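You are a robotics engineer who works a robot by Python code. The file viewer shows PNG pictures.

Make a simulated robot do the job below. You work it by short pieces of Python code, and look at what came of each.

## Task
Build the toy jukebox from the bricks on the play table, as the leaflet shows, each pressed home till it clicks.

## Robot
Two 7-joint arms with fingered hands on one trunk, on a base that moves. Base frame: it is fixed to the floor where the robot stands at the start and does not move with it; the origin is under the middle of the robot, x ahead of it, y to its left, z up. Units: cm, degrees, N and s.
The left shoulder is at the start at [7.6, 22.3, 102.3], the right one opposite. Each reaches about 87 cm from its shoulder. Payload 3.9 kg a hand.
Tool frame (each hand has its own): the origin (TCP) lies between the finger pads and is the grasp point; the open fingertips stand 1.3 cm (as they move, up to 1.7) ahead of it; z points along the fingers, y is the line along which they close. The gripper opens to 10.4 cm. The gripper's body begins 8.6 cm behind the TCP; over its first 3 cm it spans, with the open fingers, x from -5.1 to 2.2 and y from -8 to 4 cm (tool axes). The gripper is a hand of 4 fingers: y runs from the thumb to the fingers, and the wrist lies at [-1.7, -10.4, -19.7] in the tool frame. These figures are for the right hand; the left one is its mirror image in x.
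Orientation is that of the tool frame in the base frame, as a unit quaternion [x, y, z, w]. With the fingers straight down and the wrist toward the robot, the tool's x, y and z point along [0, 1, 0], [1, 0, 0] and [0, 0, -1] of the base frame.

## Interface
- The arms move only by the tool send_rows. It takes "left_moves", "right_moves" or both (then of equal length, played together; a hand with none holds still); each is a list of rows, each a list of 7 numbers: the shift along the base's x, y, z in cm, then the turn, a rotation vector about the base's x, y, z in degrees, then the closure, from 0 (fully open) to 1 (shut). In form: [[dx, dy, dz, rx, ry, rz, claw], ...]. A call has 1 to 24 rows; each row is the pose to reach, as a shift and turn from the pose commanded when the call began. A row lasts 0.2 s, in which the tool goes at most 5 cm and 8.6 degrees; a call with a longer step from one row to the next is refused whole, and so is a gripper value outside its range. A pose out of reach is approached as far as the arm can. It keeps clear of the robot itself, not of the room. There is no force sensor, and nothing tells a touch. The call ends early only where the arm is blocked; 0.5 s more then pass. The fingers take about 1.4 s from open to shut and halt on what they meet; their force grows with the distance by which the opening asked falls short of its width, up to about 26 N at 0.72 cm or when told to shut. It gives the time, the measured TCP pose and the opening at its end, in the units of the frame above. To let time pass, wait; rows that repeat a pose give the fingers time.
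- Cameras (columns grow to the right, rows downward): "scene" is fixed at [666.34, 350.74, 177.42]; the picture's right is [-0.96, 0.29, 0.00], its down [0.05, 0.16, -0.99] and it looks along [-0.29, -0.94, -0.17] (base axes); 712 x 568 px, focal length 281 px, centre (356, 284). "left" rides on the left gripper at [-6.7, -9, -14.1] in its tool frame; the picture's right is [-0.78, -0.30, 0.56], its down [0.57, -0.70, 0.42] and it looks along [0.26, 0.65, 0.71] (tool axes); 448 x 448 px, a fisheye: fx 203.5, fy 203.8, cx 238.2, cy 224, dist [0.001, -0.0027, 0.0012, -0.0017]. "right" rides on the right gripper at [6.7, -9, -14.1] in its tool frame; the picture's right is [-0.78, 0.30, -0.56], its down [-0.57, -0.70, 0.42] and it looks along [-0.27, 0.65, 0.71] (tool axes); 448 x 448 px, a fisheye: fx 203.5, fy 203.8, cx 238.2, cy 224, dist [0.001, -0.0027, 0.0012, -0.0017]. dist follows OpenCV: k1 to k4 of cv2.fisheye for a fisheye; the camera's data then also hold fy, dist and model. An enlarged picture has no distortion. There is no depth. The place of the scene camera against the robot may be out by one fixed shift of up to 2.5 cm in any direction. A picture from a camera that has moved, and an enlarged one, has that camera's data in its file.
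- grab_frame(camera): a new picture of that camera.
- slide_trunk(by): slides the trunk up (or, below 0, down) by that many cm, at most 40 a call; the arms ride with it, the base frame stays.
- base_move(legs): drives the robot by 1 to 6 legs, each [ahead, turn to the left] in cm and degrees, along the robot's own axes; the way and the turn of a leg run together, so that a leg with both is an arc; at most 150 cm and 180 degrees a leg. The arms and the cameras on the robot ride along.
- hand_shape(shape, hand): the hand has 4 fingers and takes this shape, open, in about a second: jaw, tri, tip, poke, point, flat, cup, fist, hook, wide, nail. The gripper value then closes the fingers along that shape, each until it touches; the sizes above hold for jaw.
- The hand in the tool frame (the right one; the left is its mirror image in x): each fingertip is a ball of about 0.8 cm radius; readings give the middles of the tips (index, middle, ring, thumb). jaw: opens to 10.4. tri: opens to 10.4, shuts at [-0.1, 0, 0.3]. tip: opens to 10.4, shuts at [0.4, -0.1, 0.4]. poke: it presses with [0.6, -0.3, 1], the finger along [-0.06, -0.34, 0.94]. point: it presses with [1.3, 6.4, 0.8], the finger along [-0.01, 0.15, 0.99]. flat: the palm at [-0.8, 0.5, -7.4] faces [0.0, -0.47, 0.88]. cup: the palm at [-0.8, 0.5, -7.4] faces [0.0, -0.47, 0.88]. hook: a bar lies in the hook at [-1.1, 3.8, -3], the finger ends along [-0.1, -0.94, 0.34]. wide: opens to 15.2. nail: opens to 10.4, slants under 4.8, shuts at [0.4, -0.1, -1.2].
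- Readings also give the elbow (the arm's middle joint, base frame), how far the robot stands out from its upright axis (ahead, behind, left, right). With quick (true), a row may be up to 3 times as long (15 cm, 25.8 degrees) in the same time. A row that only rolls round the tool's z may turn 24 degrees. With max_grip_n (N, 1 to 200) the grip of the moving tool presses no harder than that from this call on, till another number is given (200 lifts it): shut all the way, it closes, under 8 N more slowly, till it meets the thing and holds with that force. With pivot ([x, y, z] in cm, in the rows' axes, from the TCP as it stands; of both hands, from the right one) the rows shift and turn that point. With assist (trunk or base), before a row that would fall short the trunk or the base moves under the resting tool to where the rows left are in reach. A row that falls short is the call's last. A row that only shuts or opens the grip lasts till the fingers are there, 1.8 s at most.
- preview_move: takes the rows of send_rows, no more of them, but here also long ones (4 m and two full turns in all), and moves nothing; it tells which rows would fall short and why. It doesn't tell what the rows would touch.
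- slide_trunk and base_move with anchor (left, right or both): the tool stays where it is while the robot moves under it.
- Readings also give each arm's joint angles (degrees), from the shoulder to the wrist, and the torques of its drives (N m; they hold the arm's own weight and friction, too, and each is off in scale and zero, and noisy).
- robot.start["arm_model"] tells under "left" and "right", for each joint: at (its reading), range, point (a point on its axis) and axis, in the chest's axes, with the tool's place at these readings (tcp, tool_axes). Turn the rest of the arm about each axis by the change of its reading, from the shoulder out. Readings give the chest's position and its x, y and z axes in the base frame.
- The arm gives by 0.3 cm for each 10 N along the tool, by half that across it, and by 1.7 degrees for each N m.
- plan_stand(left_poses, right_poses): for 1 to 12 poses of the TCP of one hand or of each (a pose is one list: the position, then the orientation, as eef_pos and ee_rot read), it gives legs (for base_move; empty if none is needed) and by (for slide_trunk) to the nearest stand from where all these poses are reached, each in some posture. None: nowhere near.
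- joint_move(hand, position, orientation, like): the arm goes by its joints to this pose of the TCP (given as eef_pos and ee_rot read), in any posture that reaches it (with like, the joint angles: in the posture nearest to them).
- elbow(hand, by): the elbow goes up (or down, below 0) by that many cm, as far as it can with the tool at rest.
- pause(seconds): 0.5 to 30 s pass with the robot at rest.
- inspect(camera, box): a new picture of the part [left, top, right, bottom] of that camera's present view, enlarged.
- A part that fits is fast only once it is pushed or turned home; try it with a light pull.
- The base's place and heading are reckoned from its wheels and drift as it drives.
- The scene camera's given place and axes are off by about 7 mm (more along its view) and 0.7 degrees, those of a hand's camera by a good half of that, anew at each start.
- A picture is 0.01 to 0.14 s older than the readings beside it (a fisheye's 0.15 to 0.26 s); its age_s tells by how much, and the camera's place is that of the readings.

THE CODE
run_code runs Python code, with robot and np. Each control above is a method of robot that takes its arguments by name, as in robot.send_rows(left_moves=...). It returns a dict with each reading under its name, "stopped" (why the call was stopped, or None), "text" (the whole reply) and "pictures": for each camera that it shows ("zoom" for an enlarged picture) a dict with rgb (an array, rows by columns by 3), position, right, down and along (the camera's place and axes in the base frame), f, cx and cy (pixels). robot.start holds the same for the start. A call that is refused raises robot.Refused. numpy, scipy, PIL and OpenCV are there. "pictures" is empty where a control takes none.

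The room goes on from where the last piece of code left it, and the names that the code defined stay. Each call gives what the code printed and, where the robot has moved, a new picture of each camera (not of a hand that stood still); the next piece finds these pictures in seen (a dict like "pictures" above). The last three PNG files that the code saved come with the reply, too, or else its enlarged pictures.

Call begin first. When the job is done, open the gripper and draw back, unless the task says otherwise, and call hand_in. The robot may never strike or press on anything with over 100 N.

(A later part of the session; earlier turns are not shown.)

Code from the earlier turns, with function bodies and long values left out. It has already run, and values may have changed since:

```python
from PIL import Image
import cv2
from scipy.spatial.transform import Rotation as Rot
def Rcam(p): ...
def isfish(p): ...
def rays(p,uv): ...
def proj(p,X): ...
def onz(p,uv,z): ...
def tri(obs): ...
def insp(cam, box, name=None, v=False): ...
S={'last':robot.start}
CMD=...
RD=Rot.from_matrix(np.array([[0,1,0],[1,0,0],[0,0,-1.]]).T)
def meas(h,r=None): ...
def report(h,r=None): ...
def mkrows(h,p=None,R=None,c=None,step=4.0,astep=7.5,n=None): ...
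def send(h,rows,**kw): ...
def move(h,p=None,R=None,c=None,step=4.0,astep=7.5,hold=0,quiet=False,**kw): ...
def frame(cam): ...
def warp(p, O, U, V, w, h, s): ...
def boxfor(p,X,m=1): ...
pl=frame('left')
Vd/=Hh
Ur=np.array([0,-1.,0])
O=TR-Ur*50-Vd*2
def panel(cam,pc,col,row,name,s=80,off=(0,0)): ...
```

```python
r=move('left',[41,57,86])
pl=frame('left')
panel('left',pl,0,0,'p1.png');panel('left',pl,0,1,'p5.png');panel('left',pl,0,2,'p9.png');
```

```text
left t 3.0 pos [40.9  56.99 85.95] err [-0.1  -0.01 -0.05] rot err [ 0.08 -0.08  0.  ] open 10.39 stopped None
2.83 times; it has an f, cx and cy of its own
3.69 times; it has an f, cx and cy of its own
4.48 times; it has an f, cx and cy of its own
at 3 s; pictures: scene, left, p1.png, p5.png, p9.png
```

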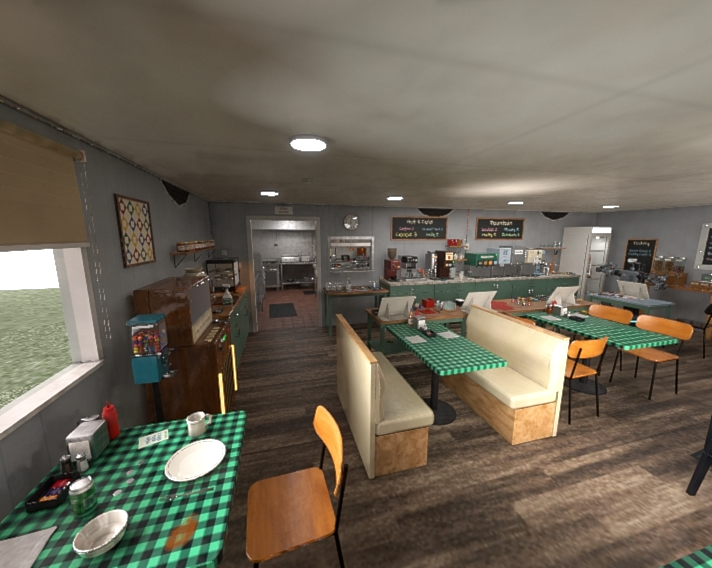

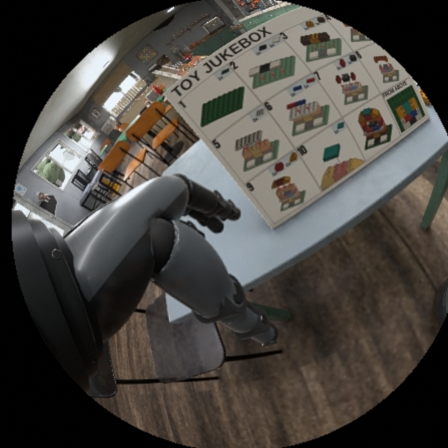

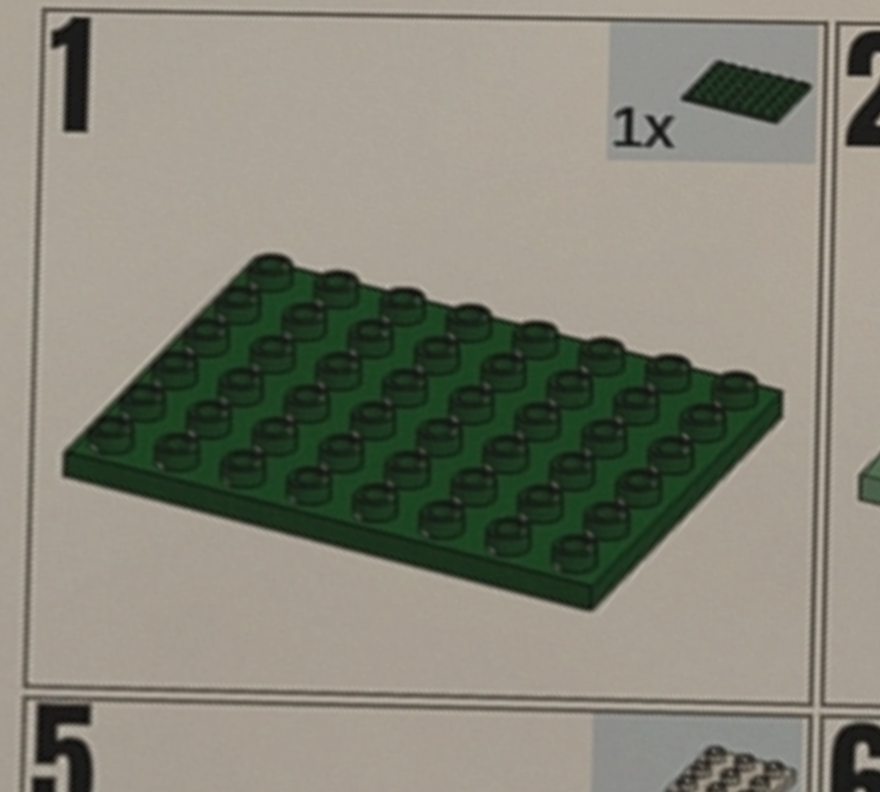

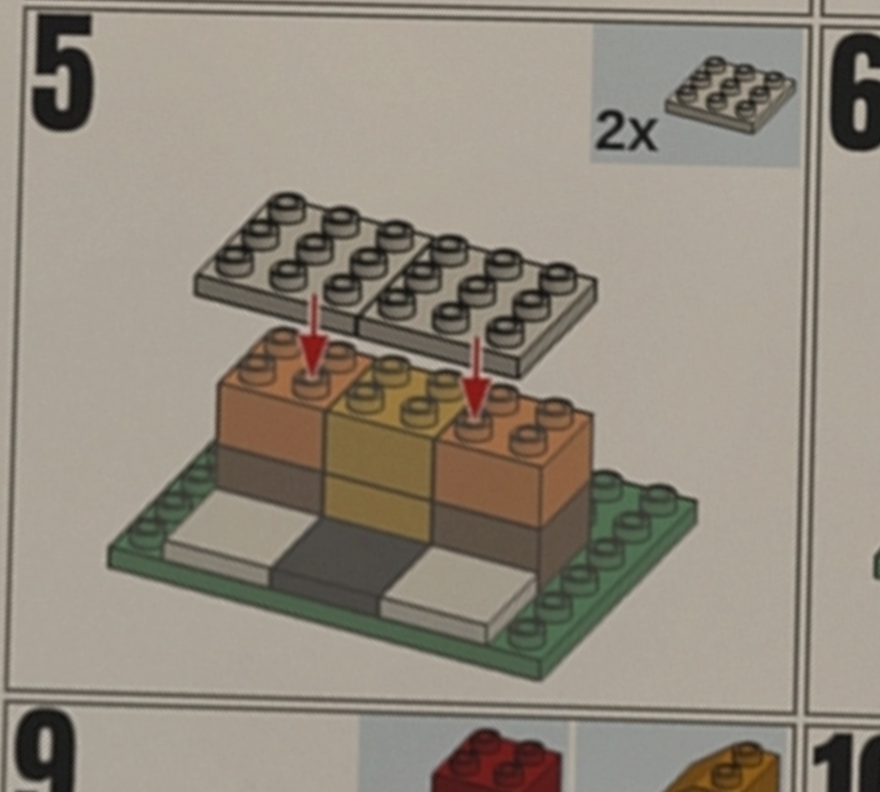

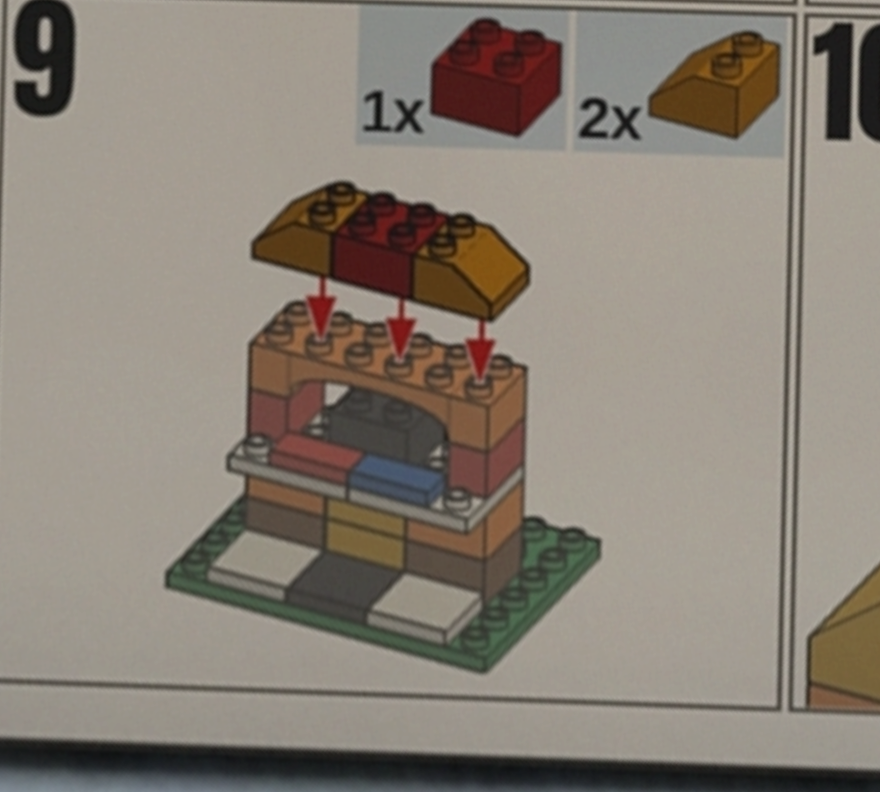

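```python
r=move('left',[35,45,95])
R=Rot.from_rotvec([0,15,0],degrees=True)*RD
r=move('right',[62,-8,100],R)
pr=frame('right')
def top(p,x0,x1,y0,y1,z,s):
    # picture: up = +x, right = -y
    return warp(p,[x1,y1,z],[0,-1,0],[-1,0,0],y1-y0,x1-x0,s)
def grid(im,x0,x1,y0,y1,s,d=5):
    im=im.copy()
    for x in np.arange(np.ceil(x0/d)*d,x1,d):
        v=int((x1-x)*s); cv2.line(im,(0,v),(12,v),(255,255,0),1); cv2.putText(im,'%g'%x,(14,v+4),0,0.4,(255,255,0),1)
    for y in np.arange(np.ceil(y0/d)*d,y1,d):
        u=int((y1-y)*s); cv2.line(im,(u,0),(u,12),(255,255,0),1); cv2.putText(im,'%g'%y,(u-8,24),0,0.4,(255,255,0),1)
    return im
im=top(pr,40,115,-15,50,71,12); Image.fromarray(grid(im,40,115,-15,50,12)).save('a.png')
```

```text
left t 4.5 pos [34.84 45.04 94.94] err [-0.16  0.04 -0.06] rot err [ 0.08 -0.08  0.  ] open 10.39 stopped None
right t 5.7 pos [62.16 -7.91 99.95] err [ 0.16  0.09 -0.05] rot err [-0.14  0.27  0.18] open 10.35 stopped None
at 6 s; pictures: scene, right, left, a.png
```

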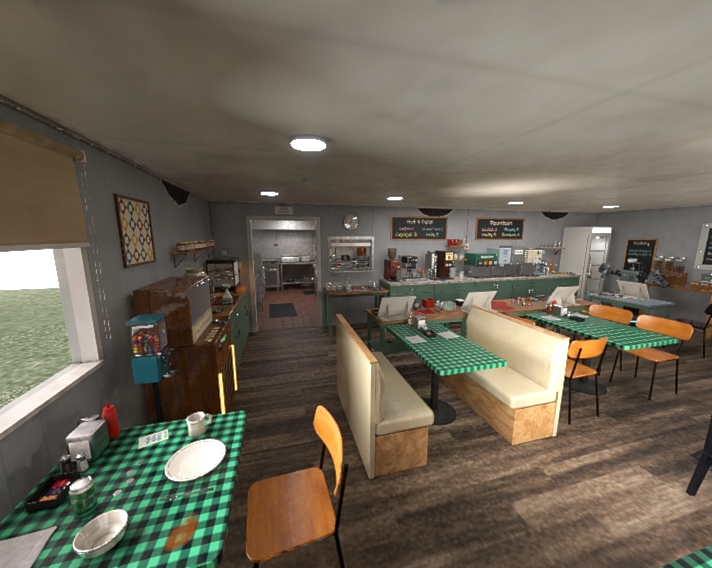

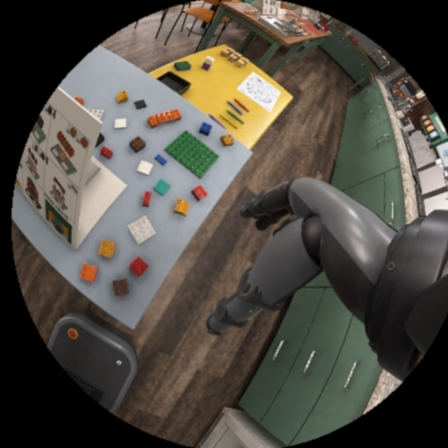

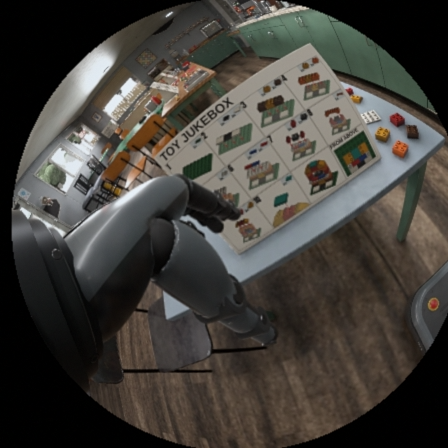

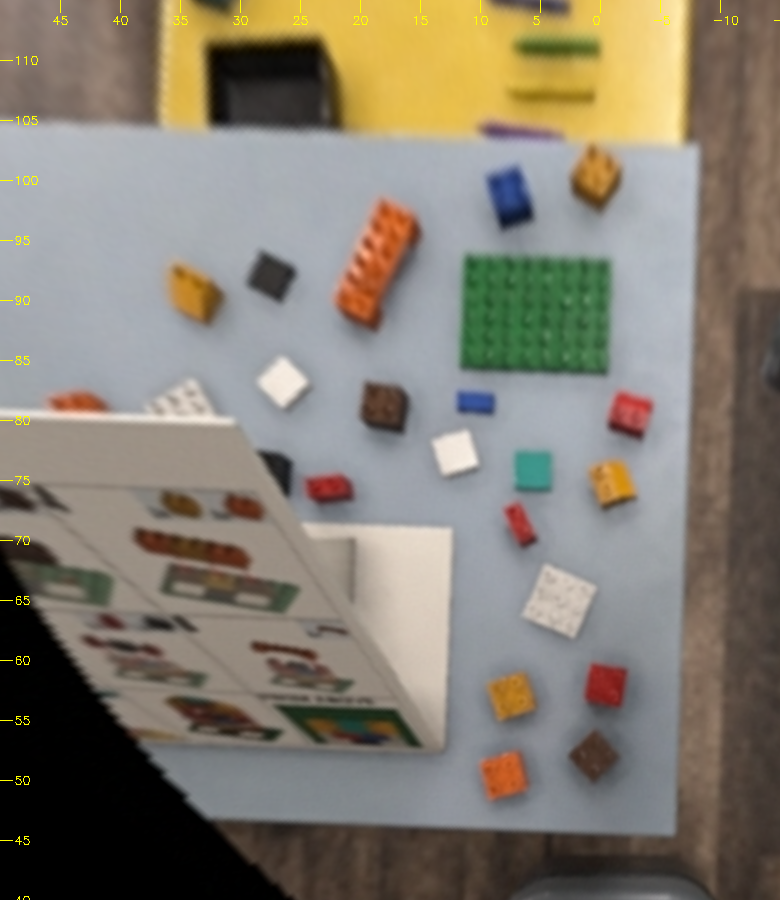

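```python
import time
im=top(pr,-80,220,-170,90,0,3); Image.fromarray(grid(im,-80,220,-170,90,3,20)).save('a.png')
im=top(robot.start['pictures']['right'],-80,220,-170,90,0,3); Image.fromarray(grid(im,-80,220,-170,90,3,20)).save('b.png')
insp('scene',[560,240,712,380],'c.png');
```

```text
at 6 s; pictures: a.png, b.png, c.png
```

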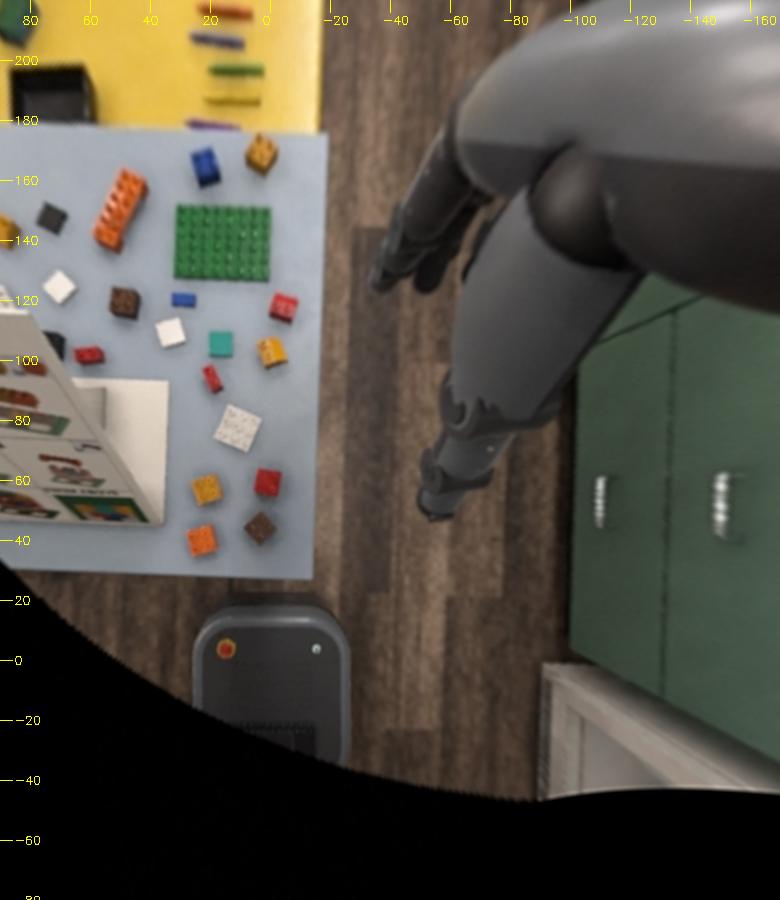

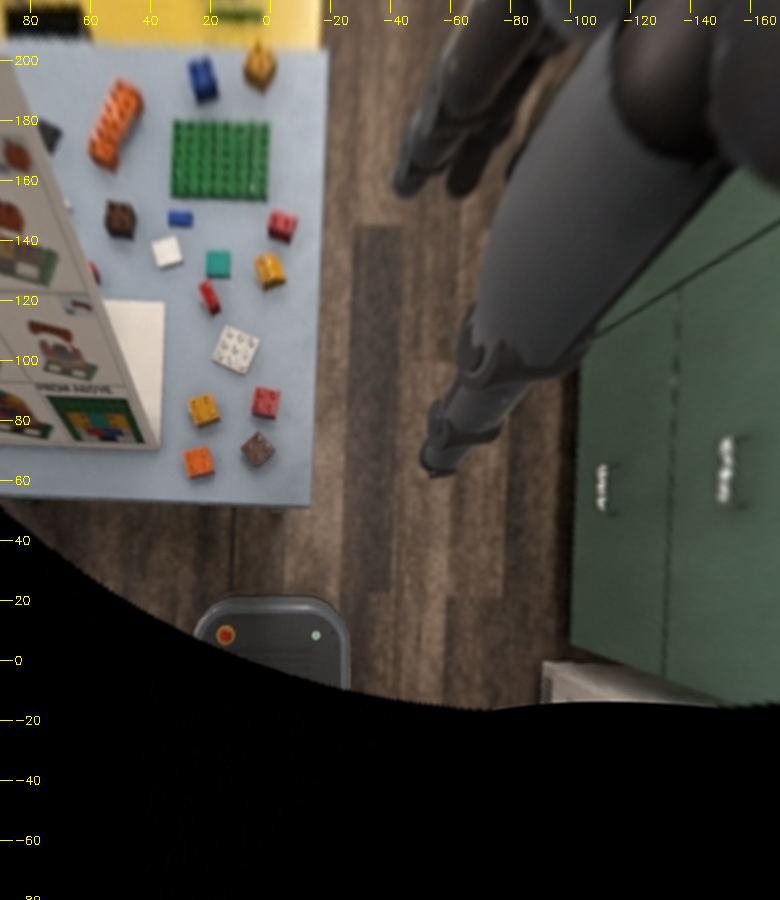

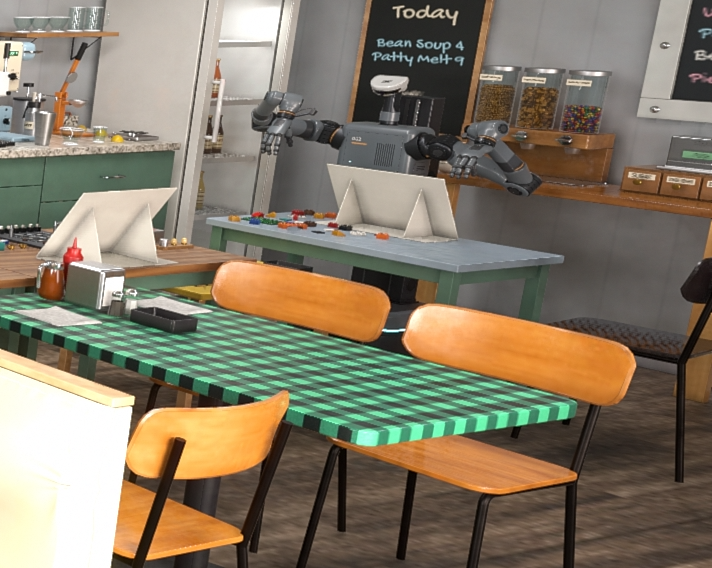

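```python
r=move('right',[45,-20,100],RD)
r=move('left',[45,20,100],RD)
print(r['text'])
r=robot.elbow(hand='right',by=-20); S['last']=r
r=robot.elbow(hand='left',by=-10); S['last']=r
print(r['text'])
```

```text
right t 7.3 pos [ 44.84 -20.21  99.86] err [-0.16 -0.21 -0.14] rot err [-0.16 -0.16  0.16] open 10.35 stopped None
left t 8.8 pos [38.44 37.05 96.7 ] err [-6.56 17.05 -3.3 ] rot err [ 0.08 -0.08  0.  ] open 10.39 stopped None
time: 8.8
left_eef_pos: [38.44, 37.05, 96.7]
left_ee_rot: [0.707, 0.707, 0.001, 0.0]
left_opening: 10.39
left_shape: jaw
left_fingertips: [[-1.17, 5.95, 0.34], [1.14, 6.0, 0.37], [3.53, 6.05, -0.05], [0.01, -6.01, 0.01]]
left_joint angles: [-67.0, 80.2, 87.3, 143.7, 93.7, -68.8, 34.3]
left_joint torques: [2.31, 2.54, 7.41, -2.77, -1.11, 0.83, -0.01]
left_elbow: [-4.76, 48.93, 106.88]
left hand out of reach, approached as far as the arm can: row 3 (row 3: joint 1, 4 at its end (1 is at the shoulder); short by 2.9 cm and 0.0 degrees)
right_eef_pos: [44.85, -20.08, 99.95]
right_ee_rot: [0.706, 0.708, -0.002, 0.002]
right_opening: 10.35
right_shape: jaw
right_fingertips: [[1.24, 5.9, 0.31], [-1.07, 6.0, 0.35], [-3.5, 6.0, -0.08], [-0.01, -5.99, 0.06]]
right_joint angles: [61.8, 96.4, -27.8, 123.4, -89.6, 83.9, -132.1]
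right_joint torques: [10.03, 5.19, 6.58, -4.14, 0.21, -0.44, -0.02]
right_elbow: [15.93, -49.16, 110.23]
left joints allow a turn about the tool's z of: [150.0, 0.0]
trunk travel left (down, up): [-47.5, 46.5]
robot x, y, heading: [0.17, -0.13, 0.2]
stands out: [52.6, 23.5, 56.7, 56.2]
chest position: [-0.0, 0.14, 101.91]
chest axes: [[1.0, -0.0002, 0.0004], [0.0002, 1.0, -0.0005], [-0.0004, 0.0005, 1.0]]
time: 11.0
left_eef_pos: [38.47, 37.06, 96.66]
left_ee_rot: [0.707, 0.707, 0.0, -0.001]
left_opening: 10.39
left_shape: jaw
left_fingertips: [[-1.17, 5.95, 0.34], [1.14, 6.0, 0.37], [3.53, 6.05, -0.05], [0.01, -6.01, 0.01]]
left_joint angles: [-63.6, 79.7, 83.8, 144.1, 92.4, -69.9, 34.4]
left_joint torques: [1.85, 3.88, 7.53, -3.21, -1.08, 0.68, 0.02]
left_elbow: [-4.44, 49.12, 106.83]
left hand out of reach, approached as far as the arm can: row 1
right_eef_pos: [44.91, -20.22, 99.93]
right_ee_rot: [0.706, 0.708, -0.002, 0.001]
right_opening: 10.35
right_shape: jaw
right_fingertips: [[1.24, 5.9, 0.31], [-1.07, 6.0, 0.35], [-3.5, 6.0, -0.08], [-0.01, -5.99, 0.06]]
right_joint angles: [43.8, 60.9, 2.9, 123.7, -114.1, 114.4, -139.1]
right_joint torques: [13.24, 6.53, 5.25, -0.96, 0.15, -0.44, -0.09]
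right_elbow: [25.0, -45.29, 96.17]
trunk travel left (down, up): [-47.5, 46.5]
robot x, y, heading: [0.16, -0.13, 0.2]
stands out: [52.6, 23.5, 56.7, 53.2]
chest position: [0.11, -0.01, 102.27]
chest axes: [[1.0, 0.0, -0.0003], [0.0, 1.0, -0.0002], [0.0003, 0.0002, 1.0]]
at 11 s; pictures: scene, right, left
```

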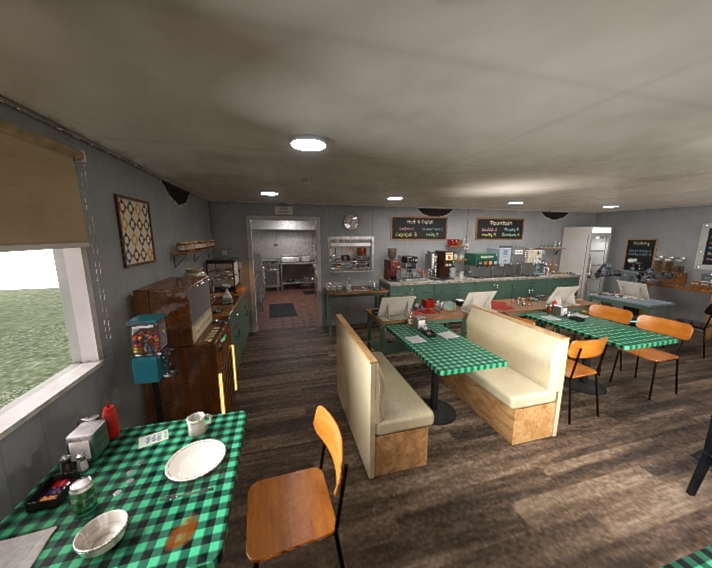

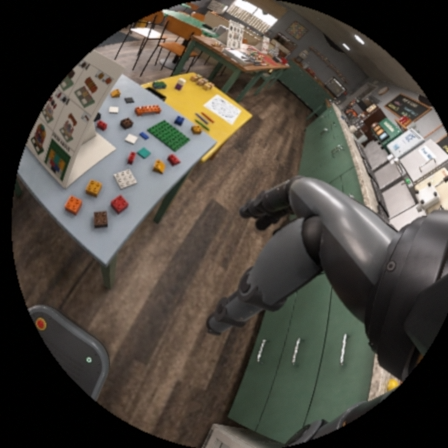

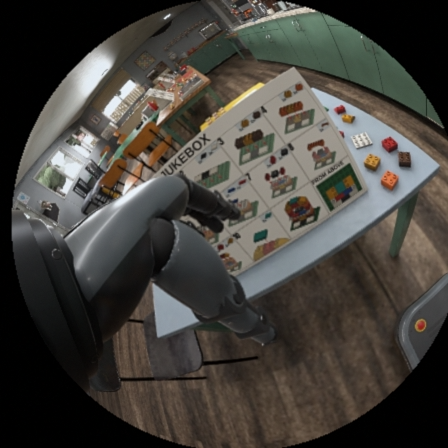

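```python
AM=robot.start['arm_model']
def fk(h,q):
    m=AM[h]; T=np.eye(4); pts=[]
    for i in range(7):
        a=np.array(m['axis'][i]); a/=np.linalg.norm(a); pt=np.array(m['point'][i])
        pts.append(T[:3,:3]@pt+T[:3,3])
        Ri=Rot.from_rotvec(a*np.radians(q[i]-m['at'][i])).as_matrix()
        Ti=np.eye(4); Ti[:3,:3]=Ri; Ti[:3,3]=pt-Ri@pt
        T=T@Ti
    return T[:3,:3]@np.array(m['tcp'])+T[:3,3], Rot.from_matrix(T[:3,:3]@np.array(m['tool_axes']).T), np.array(pts)
r=S['last']
for h in('left','right'):
    p,R,pts=fk(h,r[h+'_joint angles']); print(p+r['chest position'],R.as_quat(),pts[3]+r['chest position'])
from scipy.optimize import least_squares
def ik(h,p,R,q0,w=0.02,margin=3):
    rg=np.array(AM[h]['range']); lo=rg[:,0]+margin; hi=rg[:,1]-margin
    q0=np.clip(q0,lo+.01,hi-.01)
    def f(q):
        pp,RR,_=fk(h,q)
        return np.r_[pp-p,(RR*R.inv()).as_rotvec(degrees=True)*0.5,w*0.1*(q-q0)]
    s=least_squares(f,q0,bounds=(lo,hi))
    return s.x,np.linalg.norm(s.fun[:6])
for h,q in(('right',[10,5,0,110,0,0,0]),('left',[10,5,0,110,0,0,0]),('right',[10,15,0,110,-60,30,-30]),('right',[10,15,0,110,90,-40,0]),('right',[10,15,0,110,-90,40,-90]),('left',[10,15,0,110,90,-40,0])):
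    p,R,pts=fk(h,q); print(h,q,np.round(p,1),np.round(R.as_matrix().T,2).tolist(),np.round(pts[3],1),np.round(pts[5],1))
```

```text
[38.46205568 37.02780883 96.60024928] [ 7.06905239e-01  7.07308045e-01 -5.46787173e-04 -1.18867522e-04] [ -4.20470369  49.25716745 106.52569341]
[ 44.95629459 -20.24501269  99.97435804] [ 0.70732309  0.70688776 -0.00158853  0.00110566] [ 25.05888572 -45.17716847  96.38143019]
right [10, 5, 0, 110, 0, 0, 0] [ 67.2 -25.1  -5.5] [[-0.04, 1.0, -0.09], [0.13, 0.09, 0.99], [0.99, 0.02, -0.13]] [ 15.2 -24.5 -27.9] [ 46.4 -28.2 -13.1]
left [10, 5, 0, 110, 0, 0, 0] [67.2 25.1 -5.5] [[0.04, 1.0, 0.09], [0.13, -0.09, 0.99], [0.99, -0.02, -0.13]] [ 15.2  24.5 -27.9] [ 46.4  28.2 -13.1]
right [10, 15, 0, 110, -60, 30, -30] [ 59.7 -17.3   4. ] [[0.7, -0.12, -0.7], [0.09, 0.99, -0.08], [0.71, -0.01, 0.71]] [ 15.3 -29.5 -27. ] [ 43.6 -27.3  -7.8]
right [10, 15, 0, 110, 90, -40, 0] [ 61.1  -8.4 -14.2] [[-0.5, 0.22, 0.84], [0.85, -0.09, 0.53], [0.19, 0.97, -0.14]] [ 15.3 -29.5 -27. ] [ 49.4 -26.9 -18.2]
right [10, 15, 0, 110, -90, 40, -90] [56.9 -8.6  0.3] [[0.56, -0.65, 0.51], [0.8, 0.26, -0.55], [0.23, 0.71, 0.67]] [ 15.3 -29.5 -27. ] [ 43.2 -24.2  -7.9]
left [10, 15, 0, 110, 90, -40, 0] [ 61.1   8.3 -14.1] [[0.5, 0.22, -0.84], [0.85, 0.09, 0.53], [0.19, -0.97, -0.14]] [ 15.3  29.5 -27. ] [ 49.4  26.9 -18.2]
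at 11 s; pictures: none, as the robot has not moved
```

```python
def sync(h,r=None):
    p,R=meas(h,r); CMD[h]['p']=p; CMD[h]['R']=R
def send(h,rows,**kw):
    r=robot.send_rows(**{h+'_moves':[[float(x) for x in row] for row in rows]},**kw)
    S['last']=r
    last=np.array(rows[-1]); C=CMD[h]
    C['p']=C['p']+last[:3]; C['R']=Rot.from_rotvec(last[3:6],degrees=True)*C['R']; C['c']=float(last[6])
    extra=[l for l in r['text'].split('\n') if ('reach' in l or 'block' in l or 'short' in l)]
    if r['stopped'] or extra:
        print('!!',r['stopped'],extra); r['stopped']=r['stopped'] or 'short'; sync(h)
    return r
r=robot.slide_trunk(by=15); S['last']=r
sync('left');sync('right')
Rp=Rot.from_rotvec([0,-60,0],degrees=True)*RD
for h,y in(('right',-20),('left',24)):
    rows=mkrows(h,[56,y,112],Rp)
    print(robot.preview_move(**{h+'_moves':[[float(x) for x in w] for w in rows]})['text'])
```

```text
right hand would fall short: row 8, 9 (row 8: joint 4, 5 at its end (1 is at the shoulder); short by 0.5 cm and 3.0 degrees; another posture of the arm reaches the last pose; with assist the robot looks for a place from which the rows are in reach)
right fingertips at the last pose, as now bent (base frame): [[59.2, -18.9, 117.1], [59.4, -21.2, 117.1], [59.0, -23.6, 117.3], [53.1, -20.1, 106.9]]
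left hand would fall short: row 1, 2, 3, 4, 5, 6, 7, 8, 9 (row 1: joint 1, 4 at its end (1 is at the shoulder); short by 2.1 cm and 6.0 degrees; another posture of the arm reaches the last pose; with assist the robot looks for a place from which the rows are in reach)
left fingertips at the last pose, as now bent (base frame): [[59.2, 22.8, 117.1], [59.4, 25.1, 117.1], [59.0, 27.5, 117.3], [53.1, 24.0, 106.9]]
at 13 s; pictures: scene, right, left
```

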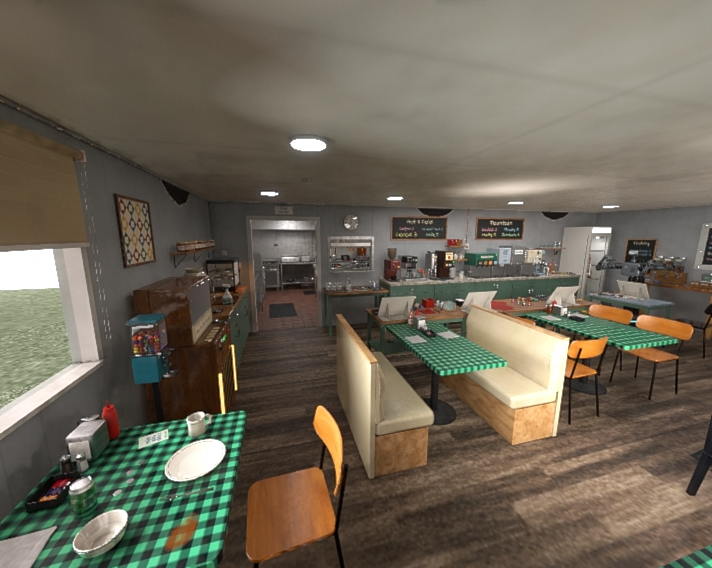

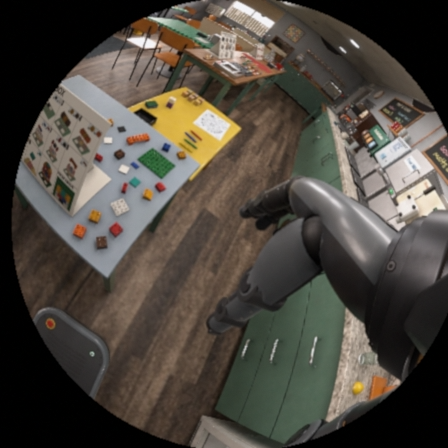

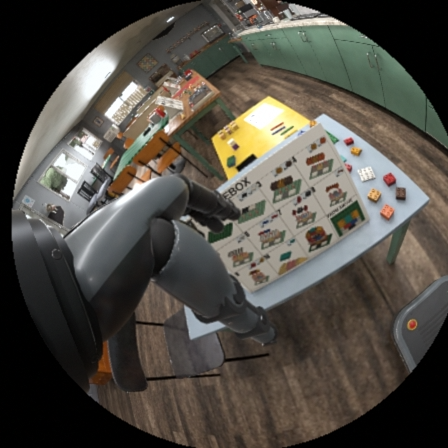

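```python
def Rz(a): return Rot.from_rotvec([0,0,a],degrees=True)
def best_ik(h,p,R,n=12,seed=0,extra=None):
    rng=np.random.default_rng(seed); rg=np.array(AM[h]['range']); mid=rg.mean(1); half=(rg[:,1]-rg[:,0])/2
    out=[]
    for k in range(n):
        q0=mid+half*rng.uniform(-.8,.8,7)
        def f(q):
            pp,RR,pts=fk(h,q)
            e=np.r_[(pp-p)*3,(RR*R.inv()).as_rotvec(degrees=True)*1.5,((q-mid)/half)**4]
            return e if extra is None else np.r_[e,extra(pts)]
        s=least_squares(f,q0,bounds=(rg[:,0],rg[:,1]),max_nfev=60)
        if np.linalg.norm(s.fun[:6])<0.5:
            q=s.x; out.append((min(np.minimum(q-rg[:,0],rg[:,1]-q)),s.cost,q))
    out.sort(key=lambda t:t[1]); return out
t0=time.time()
for z in(-30,-42):
  for yaw in(-45,0,45,90,135):
    o=best_ik('right',np.array([46,-8,z]),Rz(yaw)*RD,n=4)
    if o: print(z,yaw,round(o[0][0]),np.round(o[0][2]),np.round(fk('right',o[0][2])[2][3]))
    else: print(z,yaw,None)
for h,y in(('right',-22),('left',22)):
    o=best_ik(h,np.array([58,y,-8]),Rp,n=6,extra=lambda pts:[0.1*(abs(pts[3][1])-28)])
    for k in o: print(h,round(k[0]),np.round(k[2]),np.round(fk(h,k[2])[2][3]))
print(time.time()-t0)
```

```text
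-30 -45 8 [   1.  -12.  -23.  126.  133.  107. -137.] [ 10. -15. -28.]
-30 0 8 [ 40.  56. -68. 136.  19. -86.  86.] [ 25. -43. -12.]
-30 45 15 [   6.   17.   -7.  119. -143.   88.  157.] [ 13. -30. -27.]
-30 90 41 [ 66.  69. -84. 103. -60.  44. 117.] [ 27. -44.  -0.]
-30 135 42 [ 72.  55. -86.  85. -53.  73.  77.] [ 32. -39.  -1.]
-42 -45 16 [ 56.  40. -94. 114.  29. -99. 141.] [ 32. -35. -12.]
-42 0 25 [ 19.  43. -64. 119.  -1. -75.  77.] [ 18. -40. -21.]
-42 45 24 [ 28.  58. -67. 120.  27. -43.  34.] [ 20. -44. -14.]
-42 90 54 [ 49.  57. -78.  90. -69.  41. 110.] [ 27. -42.  -9.]
-42 135 45 [ 58.  45. -84.  72. -61.  70.  69.] [ 32. -36.  -9.]
right 8 [  -2.   -1.   13.  132. -156.   36.  161.] [  9. -23. -29.]
right 8 [  -2.   -1.   13.  132. -156.   36.  161.] [  9. -23. -29.]
left 8 [  -2.   -1.   13.  132. -156.   36.  161.] [  9.  23. -29.]
left 8 [  -2.   -1.   13.  132. -156.   36.  161.] [  9.  23. -29.]
7.525452136993408
at 13 s; pictures: none, as the robot has not moved
```

```python
for q in([10,15,0,110,30,-50,30],[5,15,0,115,20,-60,45],[0,15,-10,120,10,-60,60],[0,18,-10,125,0,-60,70]):
    p,R,pts=fk('right',q); print(q,np.round(p,1),np.round(R.as_matrix().T,2).tolist(),np.round(pts[3],1),np.round(pts[5],1))
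```

```text
[10, 15, 0, 110, 30, -50, 30] [ 65.7 -21.4 -23.2] [[-0.03, 0.78, 0.63], [0.9, -0.25, 0.35], [0.43, 0.58, -0.7]] [ 15.3 -29.5 -27. ] [ 47.9 -31.4 -14.3]
[5, 15, 0, 115, 20, -60, 45] [ 61.9 -24.6 -26.2] [[0.24, 0.73, 0.63], [0.89, -0.42, 0.15], [0.38, 0.53, -0.76]] [ 12.6 -29.7 -27.6] [ 44.7 -31.9 -13.9]
[0, 15, -10, 120, 10, -60, 60] [ 58.9 -19.1 -27.6] [[0.31, 0.67, 0.67], [0.88, -0.48, 0.07], [0.37, 0.56, -0.74]] [  9.9 -29.3 -28.1] [ 42.  -26.3 -14.9]
[0, 18, -10, 125, 0, -60, 70] [ 59.3 -22.2 -21.9] [[0.33, 0.65, 0.68], [0.78, -0.6, 0.19], [0.53, 0.47, -0.7]] [  9.9 -30.8 -27.7] [ 40.2 -26.3 -11.1]
at 13 s; pictures: none, as the robot has not moved
```

```python
r=robot.slide_trunk(by=18); S['last']=r
def chest(r=None):
    r=r or S['last']; return np.array(r['chest position']),np.array(r['chest axes']).T
def jmove(h,q):
    c,A=chest(); p,R,_=fk(h,q); P=c+A@p; RR=Rot.from_matrix(A)*R
    r=robot.joint_move(hand=h,position=[float(x) for x in P],orientation=[float(x) for x in RR.as_quat()],like=[float(x) for x in q])
    S['last']=r; CMD[h]['p']=P; CMD[h]['R']=RR; report(h); print(r[h+'_joint angles']); return r
qT=[0,18,-10,125,0,-60,70]
for h in('right','left'):
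    try: r=jmove(h,qT)
    except robot.Refused as e: print(h,'refused',e)
print(S['last']['text'])
```

```text
right t 20.9 pos [ 59.26 -22.26 113.47] err [ 0.01 -0.   -0.04] rot err [ 0.01  0.01 -0.12] open 10.35 stopped None
[1.8, 44.4, -19.8, 125.7, 1.6, -55.3, 96.6]
left t 24.3 pos [ 59.26  22.15 113.53] err [ 0.04  0.05 -0.03] rot err [ 0.35 -0.19  0.02] open 10.39 stopped None
[2.2, 44.9, -20.3, 125.7, 1.3, -55.5, 97.3]
time: 24.3
left_eef_pos: [59.26, 22.15, 113.53]
left_ee_rot: [0.442, 0.811, -0.085, 0.374]
left_opening: 10.39
left_shape: jaw
left_fingertips: [[-1.17, 5.95, 0.34], [1.14, 6.0, 0.37], [3.53, 6.05, -0.05], [0.01, -6.01, 0.01]]
left_joint angles: [2.2, 44.9, -20.3, 125.7, 1.3, -55.5, 97.3]
left_joint torques: [8.18, 5.81, 6.94, 5.68, -1.12, 0.83, -0.08]
left_elbow: [10.59, 41.99, 114.17]
right_eef_pos: [59.27, -22.25, 113.49]
right_ee_rot: [0.812, 0.441, 0.372, -0.087]
right_opening: 10.35
right_shape: jaw
right_fingertips: [[1.24, 5.9, 0.31], [-1.07, 6.0, 0.35], [-3.5, 6.0, -0.08], [-0.01, -5.99, 0.06]]
right_joint angles: [2.0, 45.1, -20.1, 125.7, 1.7, -55.2, 97.2]
right_joint torques: [10.17, 5.15, 6.34, 6.65, -1.12, 0.84, -0.18]
right_elbow: [10.98, -41.75, 114.24]
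trunk travel left (down, up): [-80.5, 13.5]
robot x, y, heading: [0.16, -0.13, 0.2]
stands out: [65.6, 23.5, 49.9, 50.0]
chest position: [-0.05, -0.07, 135.34]
chest axes: [[1.0, 0.0, -0.0001], [0.0, 1.0, -0.0001], [0.0001, 0.0001, 1.0]]
at 24 s; pictures: scene, right, left
```

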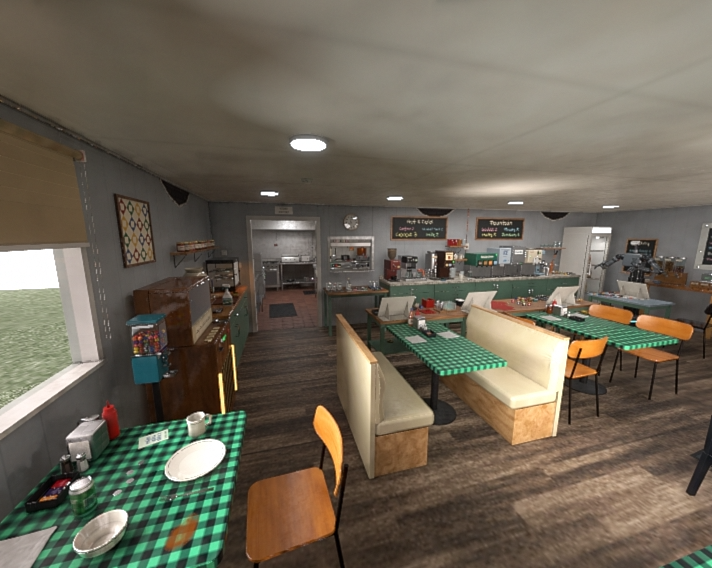

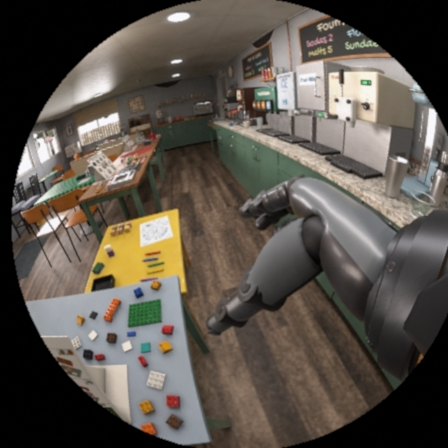

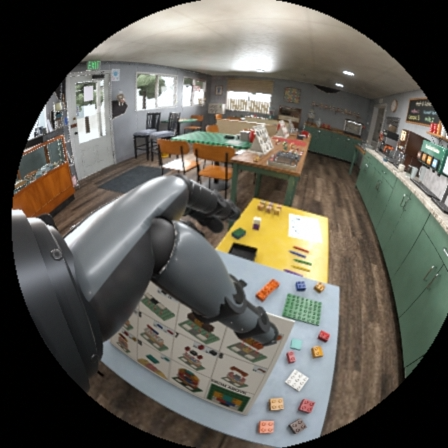

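```python
for h in('right','left'):
    r=robot.elbow(hand=h,by=-8); S['last']=r
print(r['stands out'],r['right_elbow'],r['left_elbow'],r['right_joint angles'])
pr=frame('right'); pl=frame('left')
im=top(pr,0,250,-170,60,90,3); Image.fromarray(grid(im,0,250,-170,60,3,20)).save('a.png')
im=top(pl,0,250,-170,60,90,3); Image.fromarray(grid(im,0,250,-170,60,3,20)).save('b.png')
im=top(pr,40,250,-130,80,0,3); Image.fromarray(grid(im,40,250,-130,80,3,20)).save('c.png')
```

```text
[65.6, 23.5, 33.0, 33.3] [10.25, -27.58, 106.53] [9.87, 27.34, 106.96] [0.3, 11.0, -7.3, 125.1, -0.8, -61.6, 62.9]
at 27 s; pictures: scene, a.png, b.png, c.png
```

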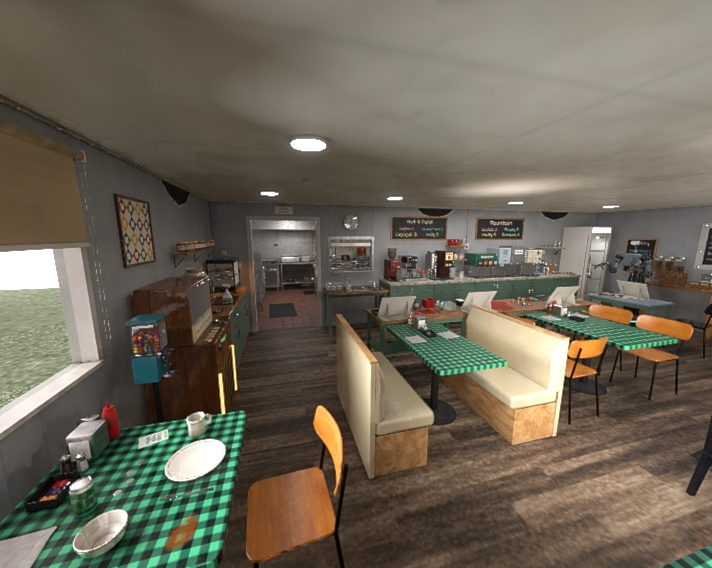

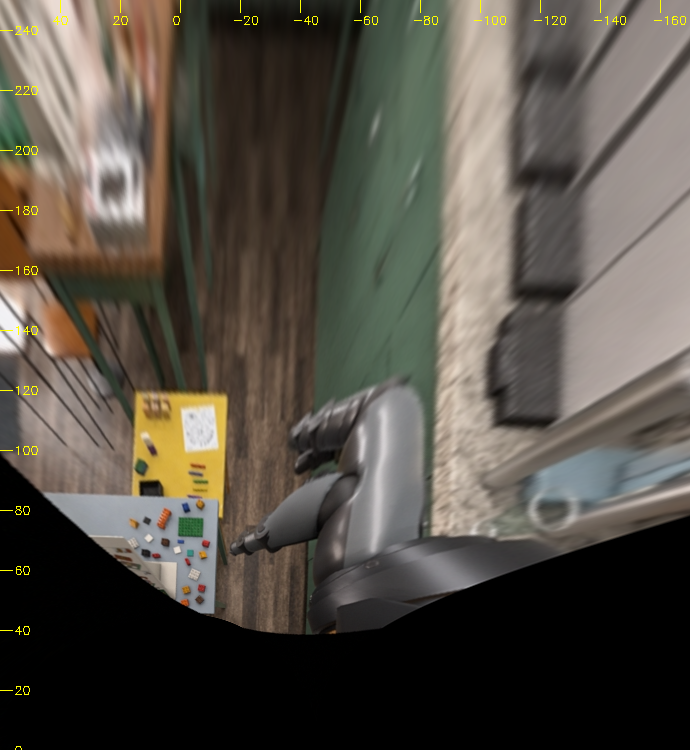

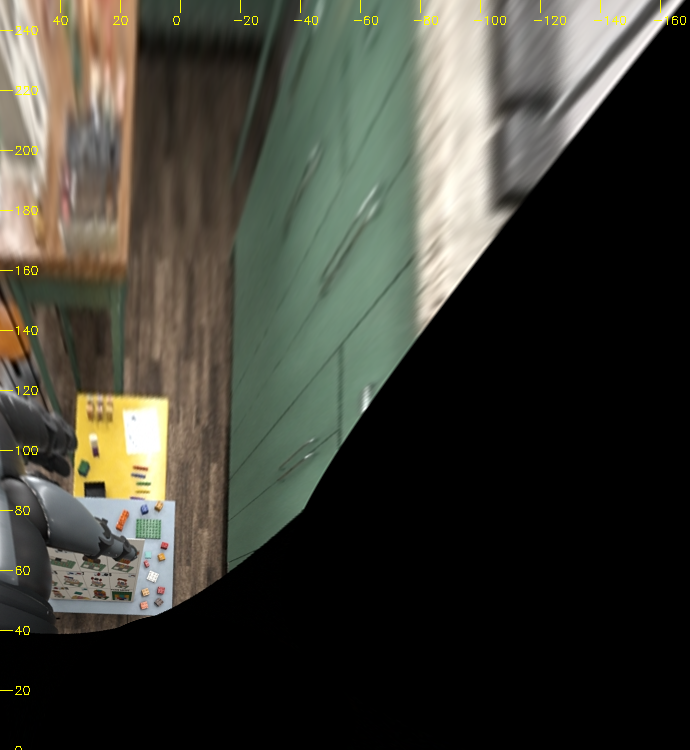

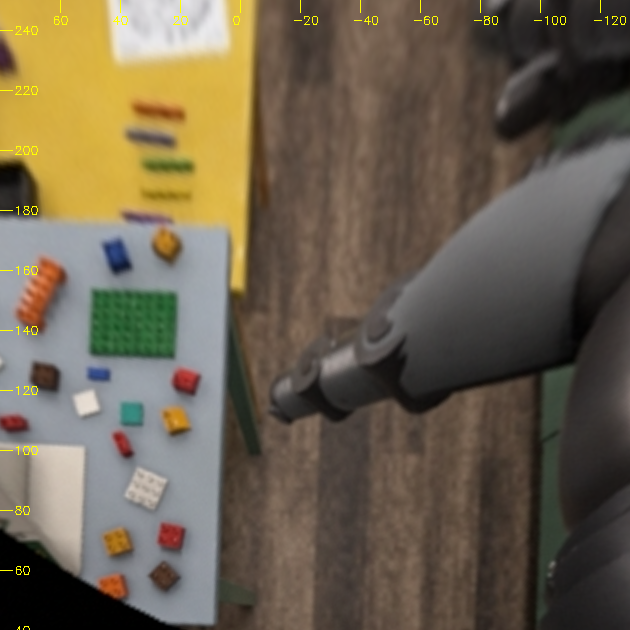

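```python
r=robot.base_move(legs=[[0,-60],[21,0],[50,60]]); S['last']=r
print(r['stopped'],r['robot x, y, heading'],r['stands out'])
```

```text
None [52.74, -42.24, 1.1] [65.6, 23.6, 33.1, 33.2]
at 35 s; pictures: scene, right, left
```

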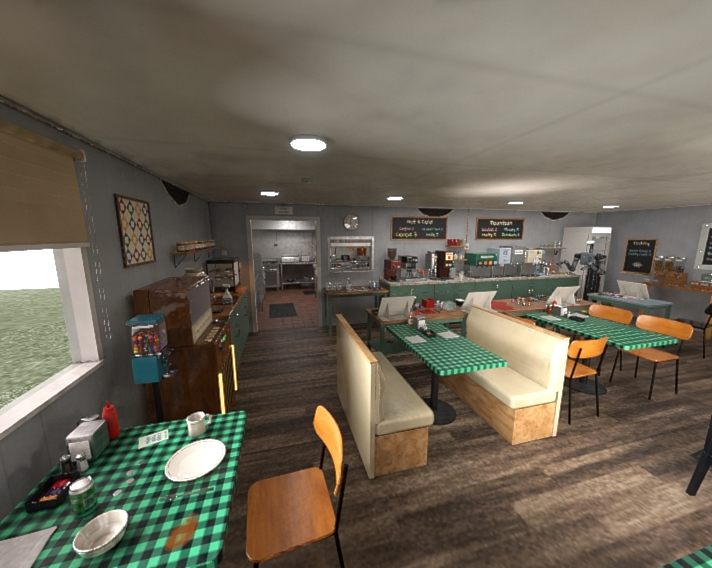

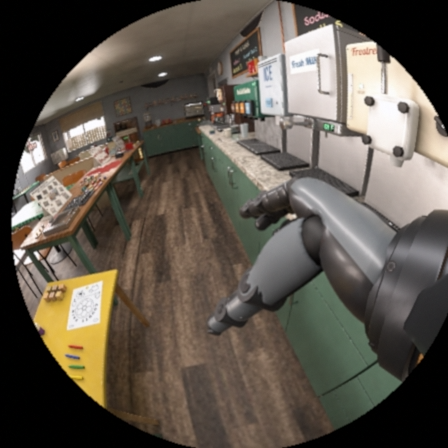

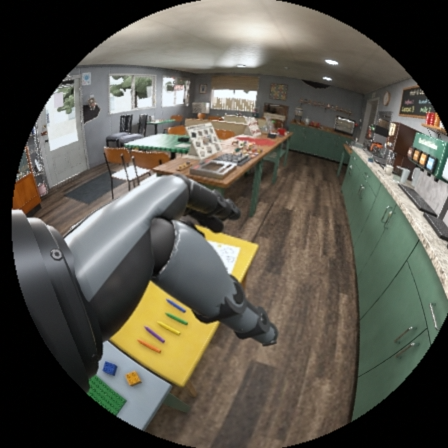

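```python
r=robot.base_move(legs=[[30,0],[0,88]]); S['last']=r
print(r['text'])
```

```text
time: 40.5
left_eef_pos: [61.34, 18.08, 113.52]
left_ee_rot: [-0.252, 0.888, 0.198, 0.328]
left_opening: 10.39
left_shape: jaw
left_fingertips: [[-1.17, 5.95, 0.34], [1.14, 6.0, 0.37], [3.53, 6.05, -0.05], [0.01, -6.01, 0.01]]
left_joint angles: [0.4, 10.8, -7.6, 125.1, -1.0, -61.6, 63.0]
left_joint torques: [9.15, 1.94, 2.19, 7.12, -0.77, 1.15, -0.06]
left_elbow: [55.16, -30.93, 106.49]
right_eef_pos: [105.73, 17.31, 113.36]
right_ee_rot: [0.272, 0.883, 0.205, -0.323]
right_opening: 10.35
right_shape: jaw
right_fingertips: [[1.24, 5.9, 0.31], [-1.07, 6.0, 0.35], [-3.5, 6.0, -0.08], [-0.01, -5.99, 0.06]]
right_joint angles: [0.4, 10.9, -7.3, 124.9, -0.8, -61.5, 62.8]
right_joint torques: [10.01, 1.65, 1.33, 7.86, -0.78, 1.11, -0.13]
right_elbow: [109.77, -31.78, 106.78]
trunk travel left (down, up): [-80.5, 13.5]
robot x, y, heading: [81.88, -41.47, 88.9]
stands out: [65.7, 24.2, 33.1, 33.2]
chest position: [82.2, -41.51, 135.1]
chest axes: [[0.0208, 0.9998, -0.0002], [-0.9998, 0.0208, 0.0004], [0.0004, 0.0002, 1.0]]
at 41 s; pictures: scene, right, left
```

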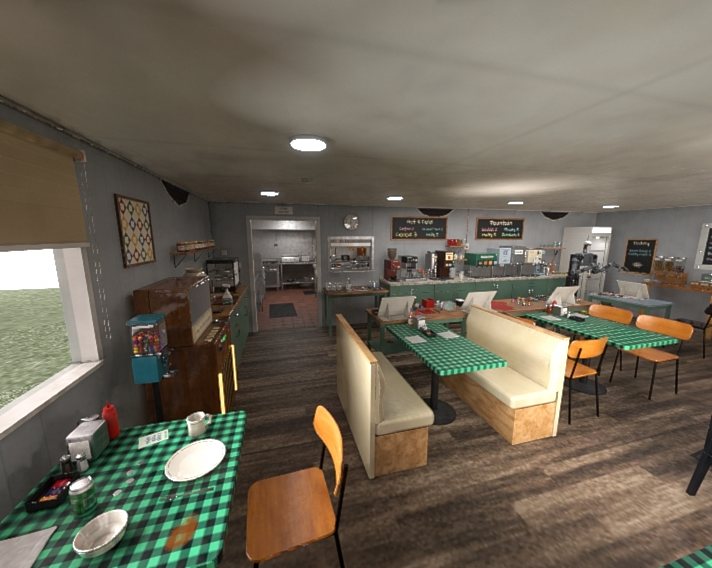

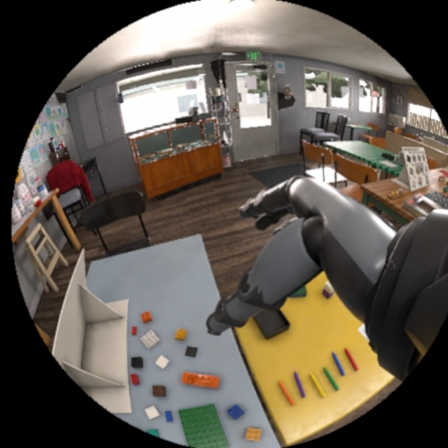

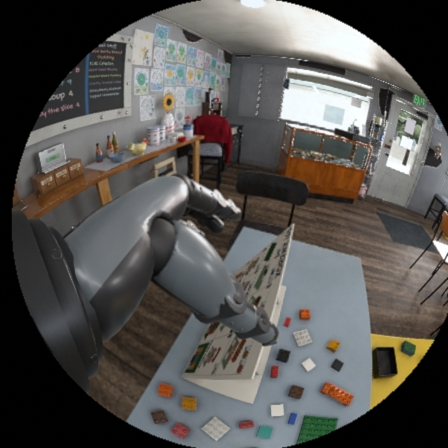

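```python
sync('left');sync('right')
def RY(yaw): return Rz(yaw)*RD   # tool down, tool y (thumb->fingers) at heading yaw
r=move('right',[98,8,105],RY(100))
print(r['right_joint angles'],r['right_elbow'])
def top(p,x0,x1,y0,y1,z,s):
    return warp(p,[x0,y1,z],[1,0,0],[0,-1,0],x1-x0,y1-y0,s)
def grid(im,x0,x1,y0,y1,s,d=5):
    im=np.ascontiguousarray(im).copy()
    for y in np.arange(np.ceil(y0/d)*d,y1,d):
        v=int((y1-y)*s); cv2.line(im,(0,v),(12,v),(255,255,0),1); cv2.putText(im,'%g'%y,(14,v+4),0,0.4,(255,255,0),1)
    for x in np.arange(np.ceil(x0/d)*d,x1,d):
        u=int((x-x0)*s); cv2.line(im,(u,0),(u,12),(255,255,0),1); cv2.putText(im,'%g'%x,(u-8,24),0,0.4,(255,255,0),1)
    return im
pr=frame('right')
im=top(pr,42,108,-12,56,71,13); Image.fromarray(grid(im,42,108,-12,56,13)).save('a.png')
```

```text
right t 42.7 pos [ 97.92   7.93 105.13] err [-0.08 -0.07  0.13] rot err [ 0.14 -0.33  0.1 ] open 10.35 stopped None
[7.2, 31.6, -28.1, 129.3, 13.7, -84.3, 32.1] [118.49, -29.0, 110.45]
at 43 s; pictures: scene, right, a.png
```

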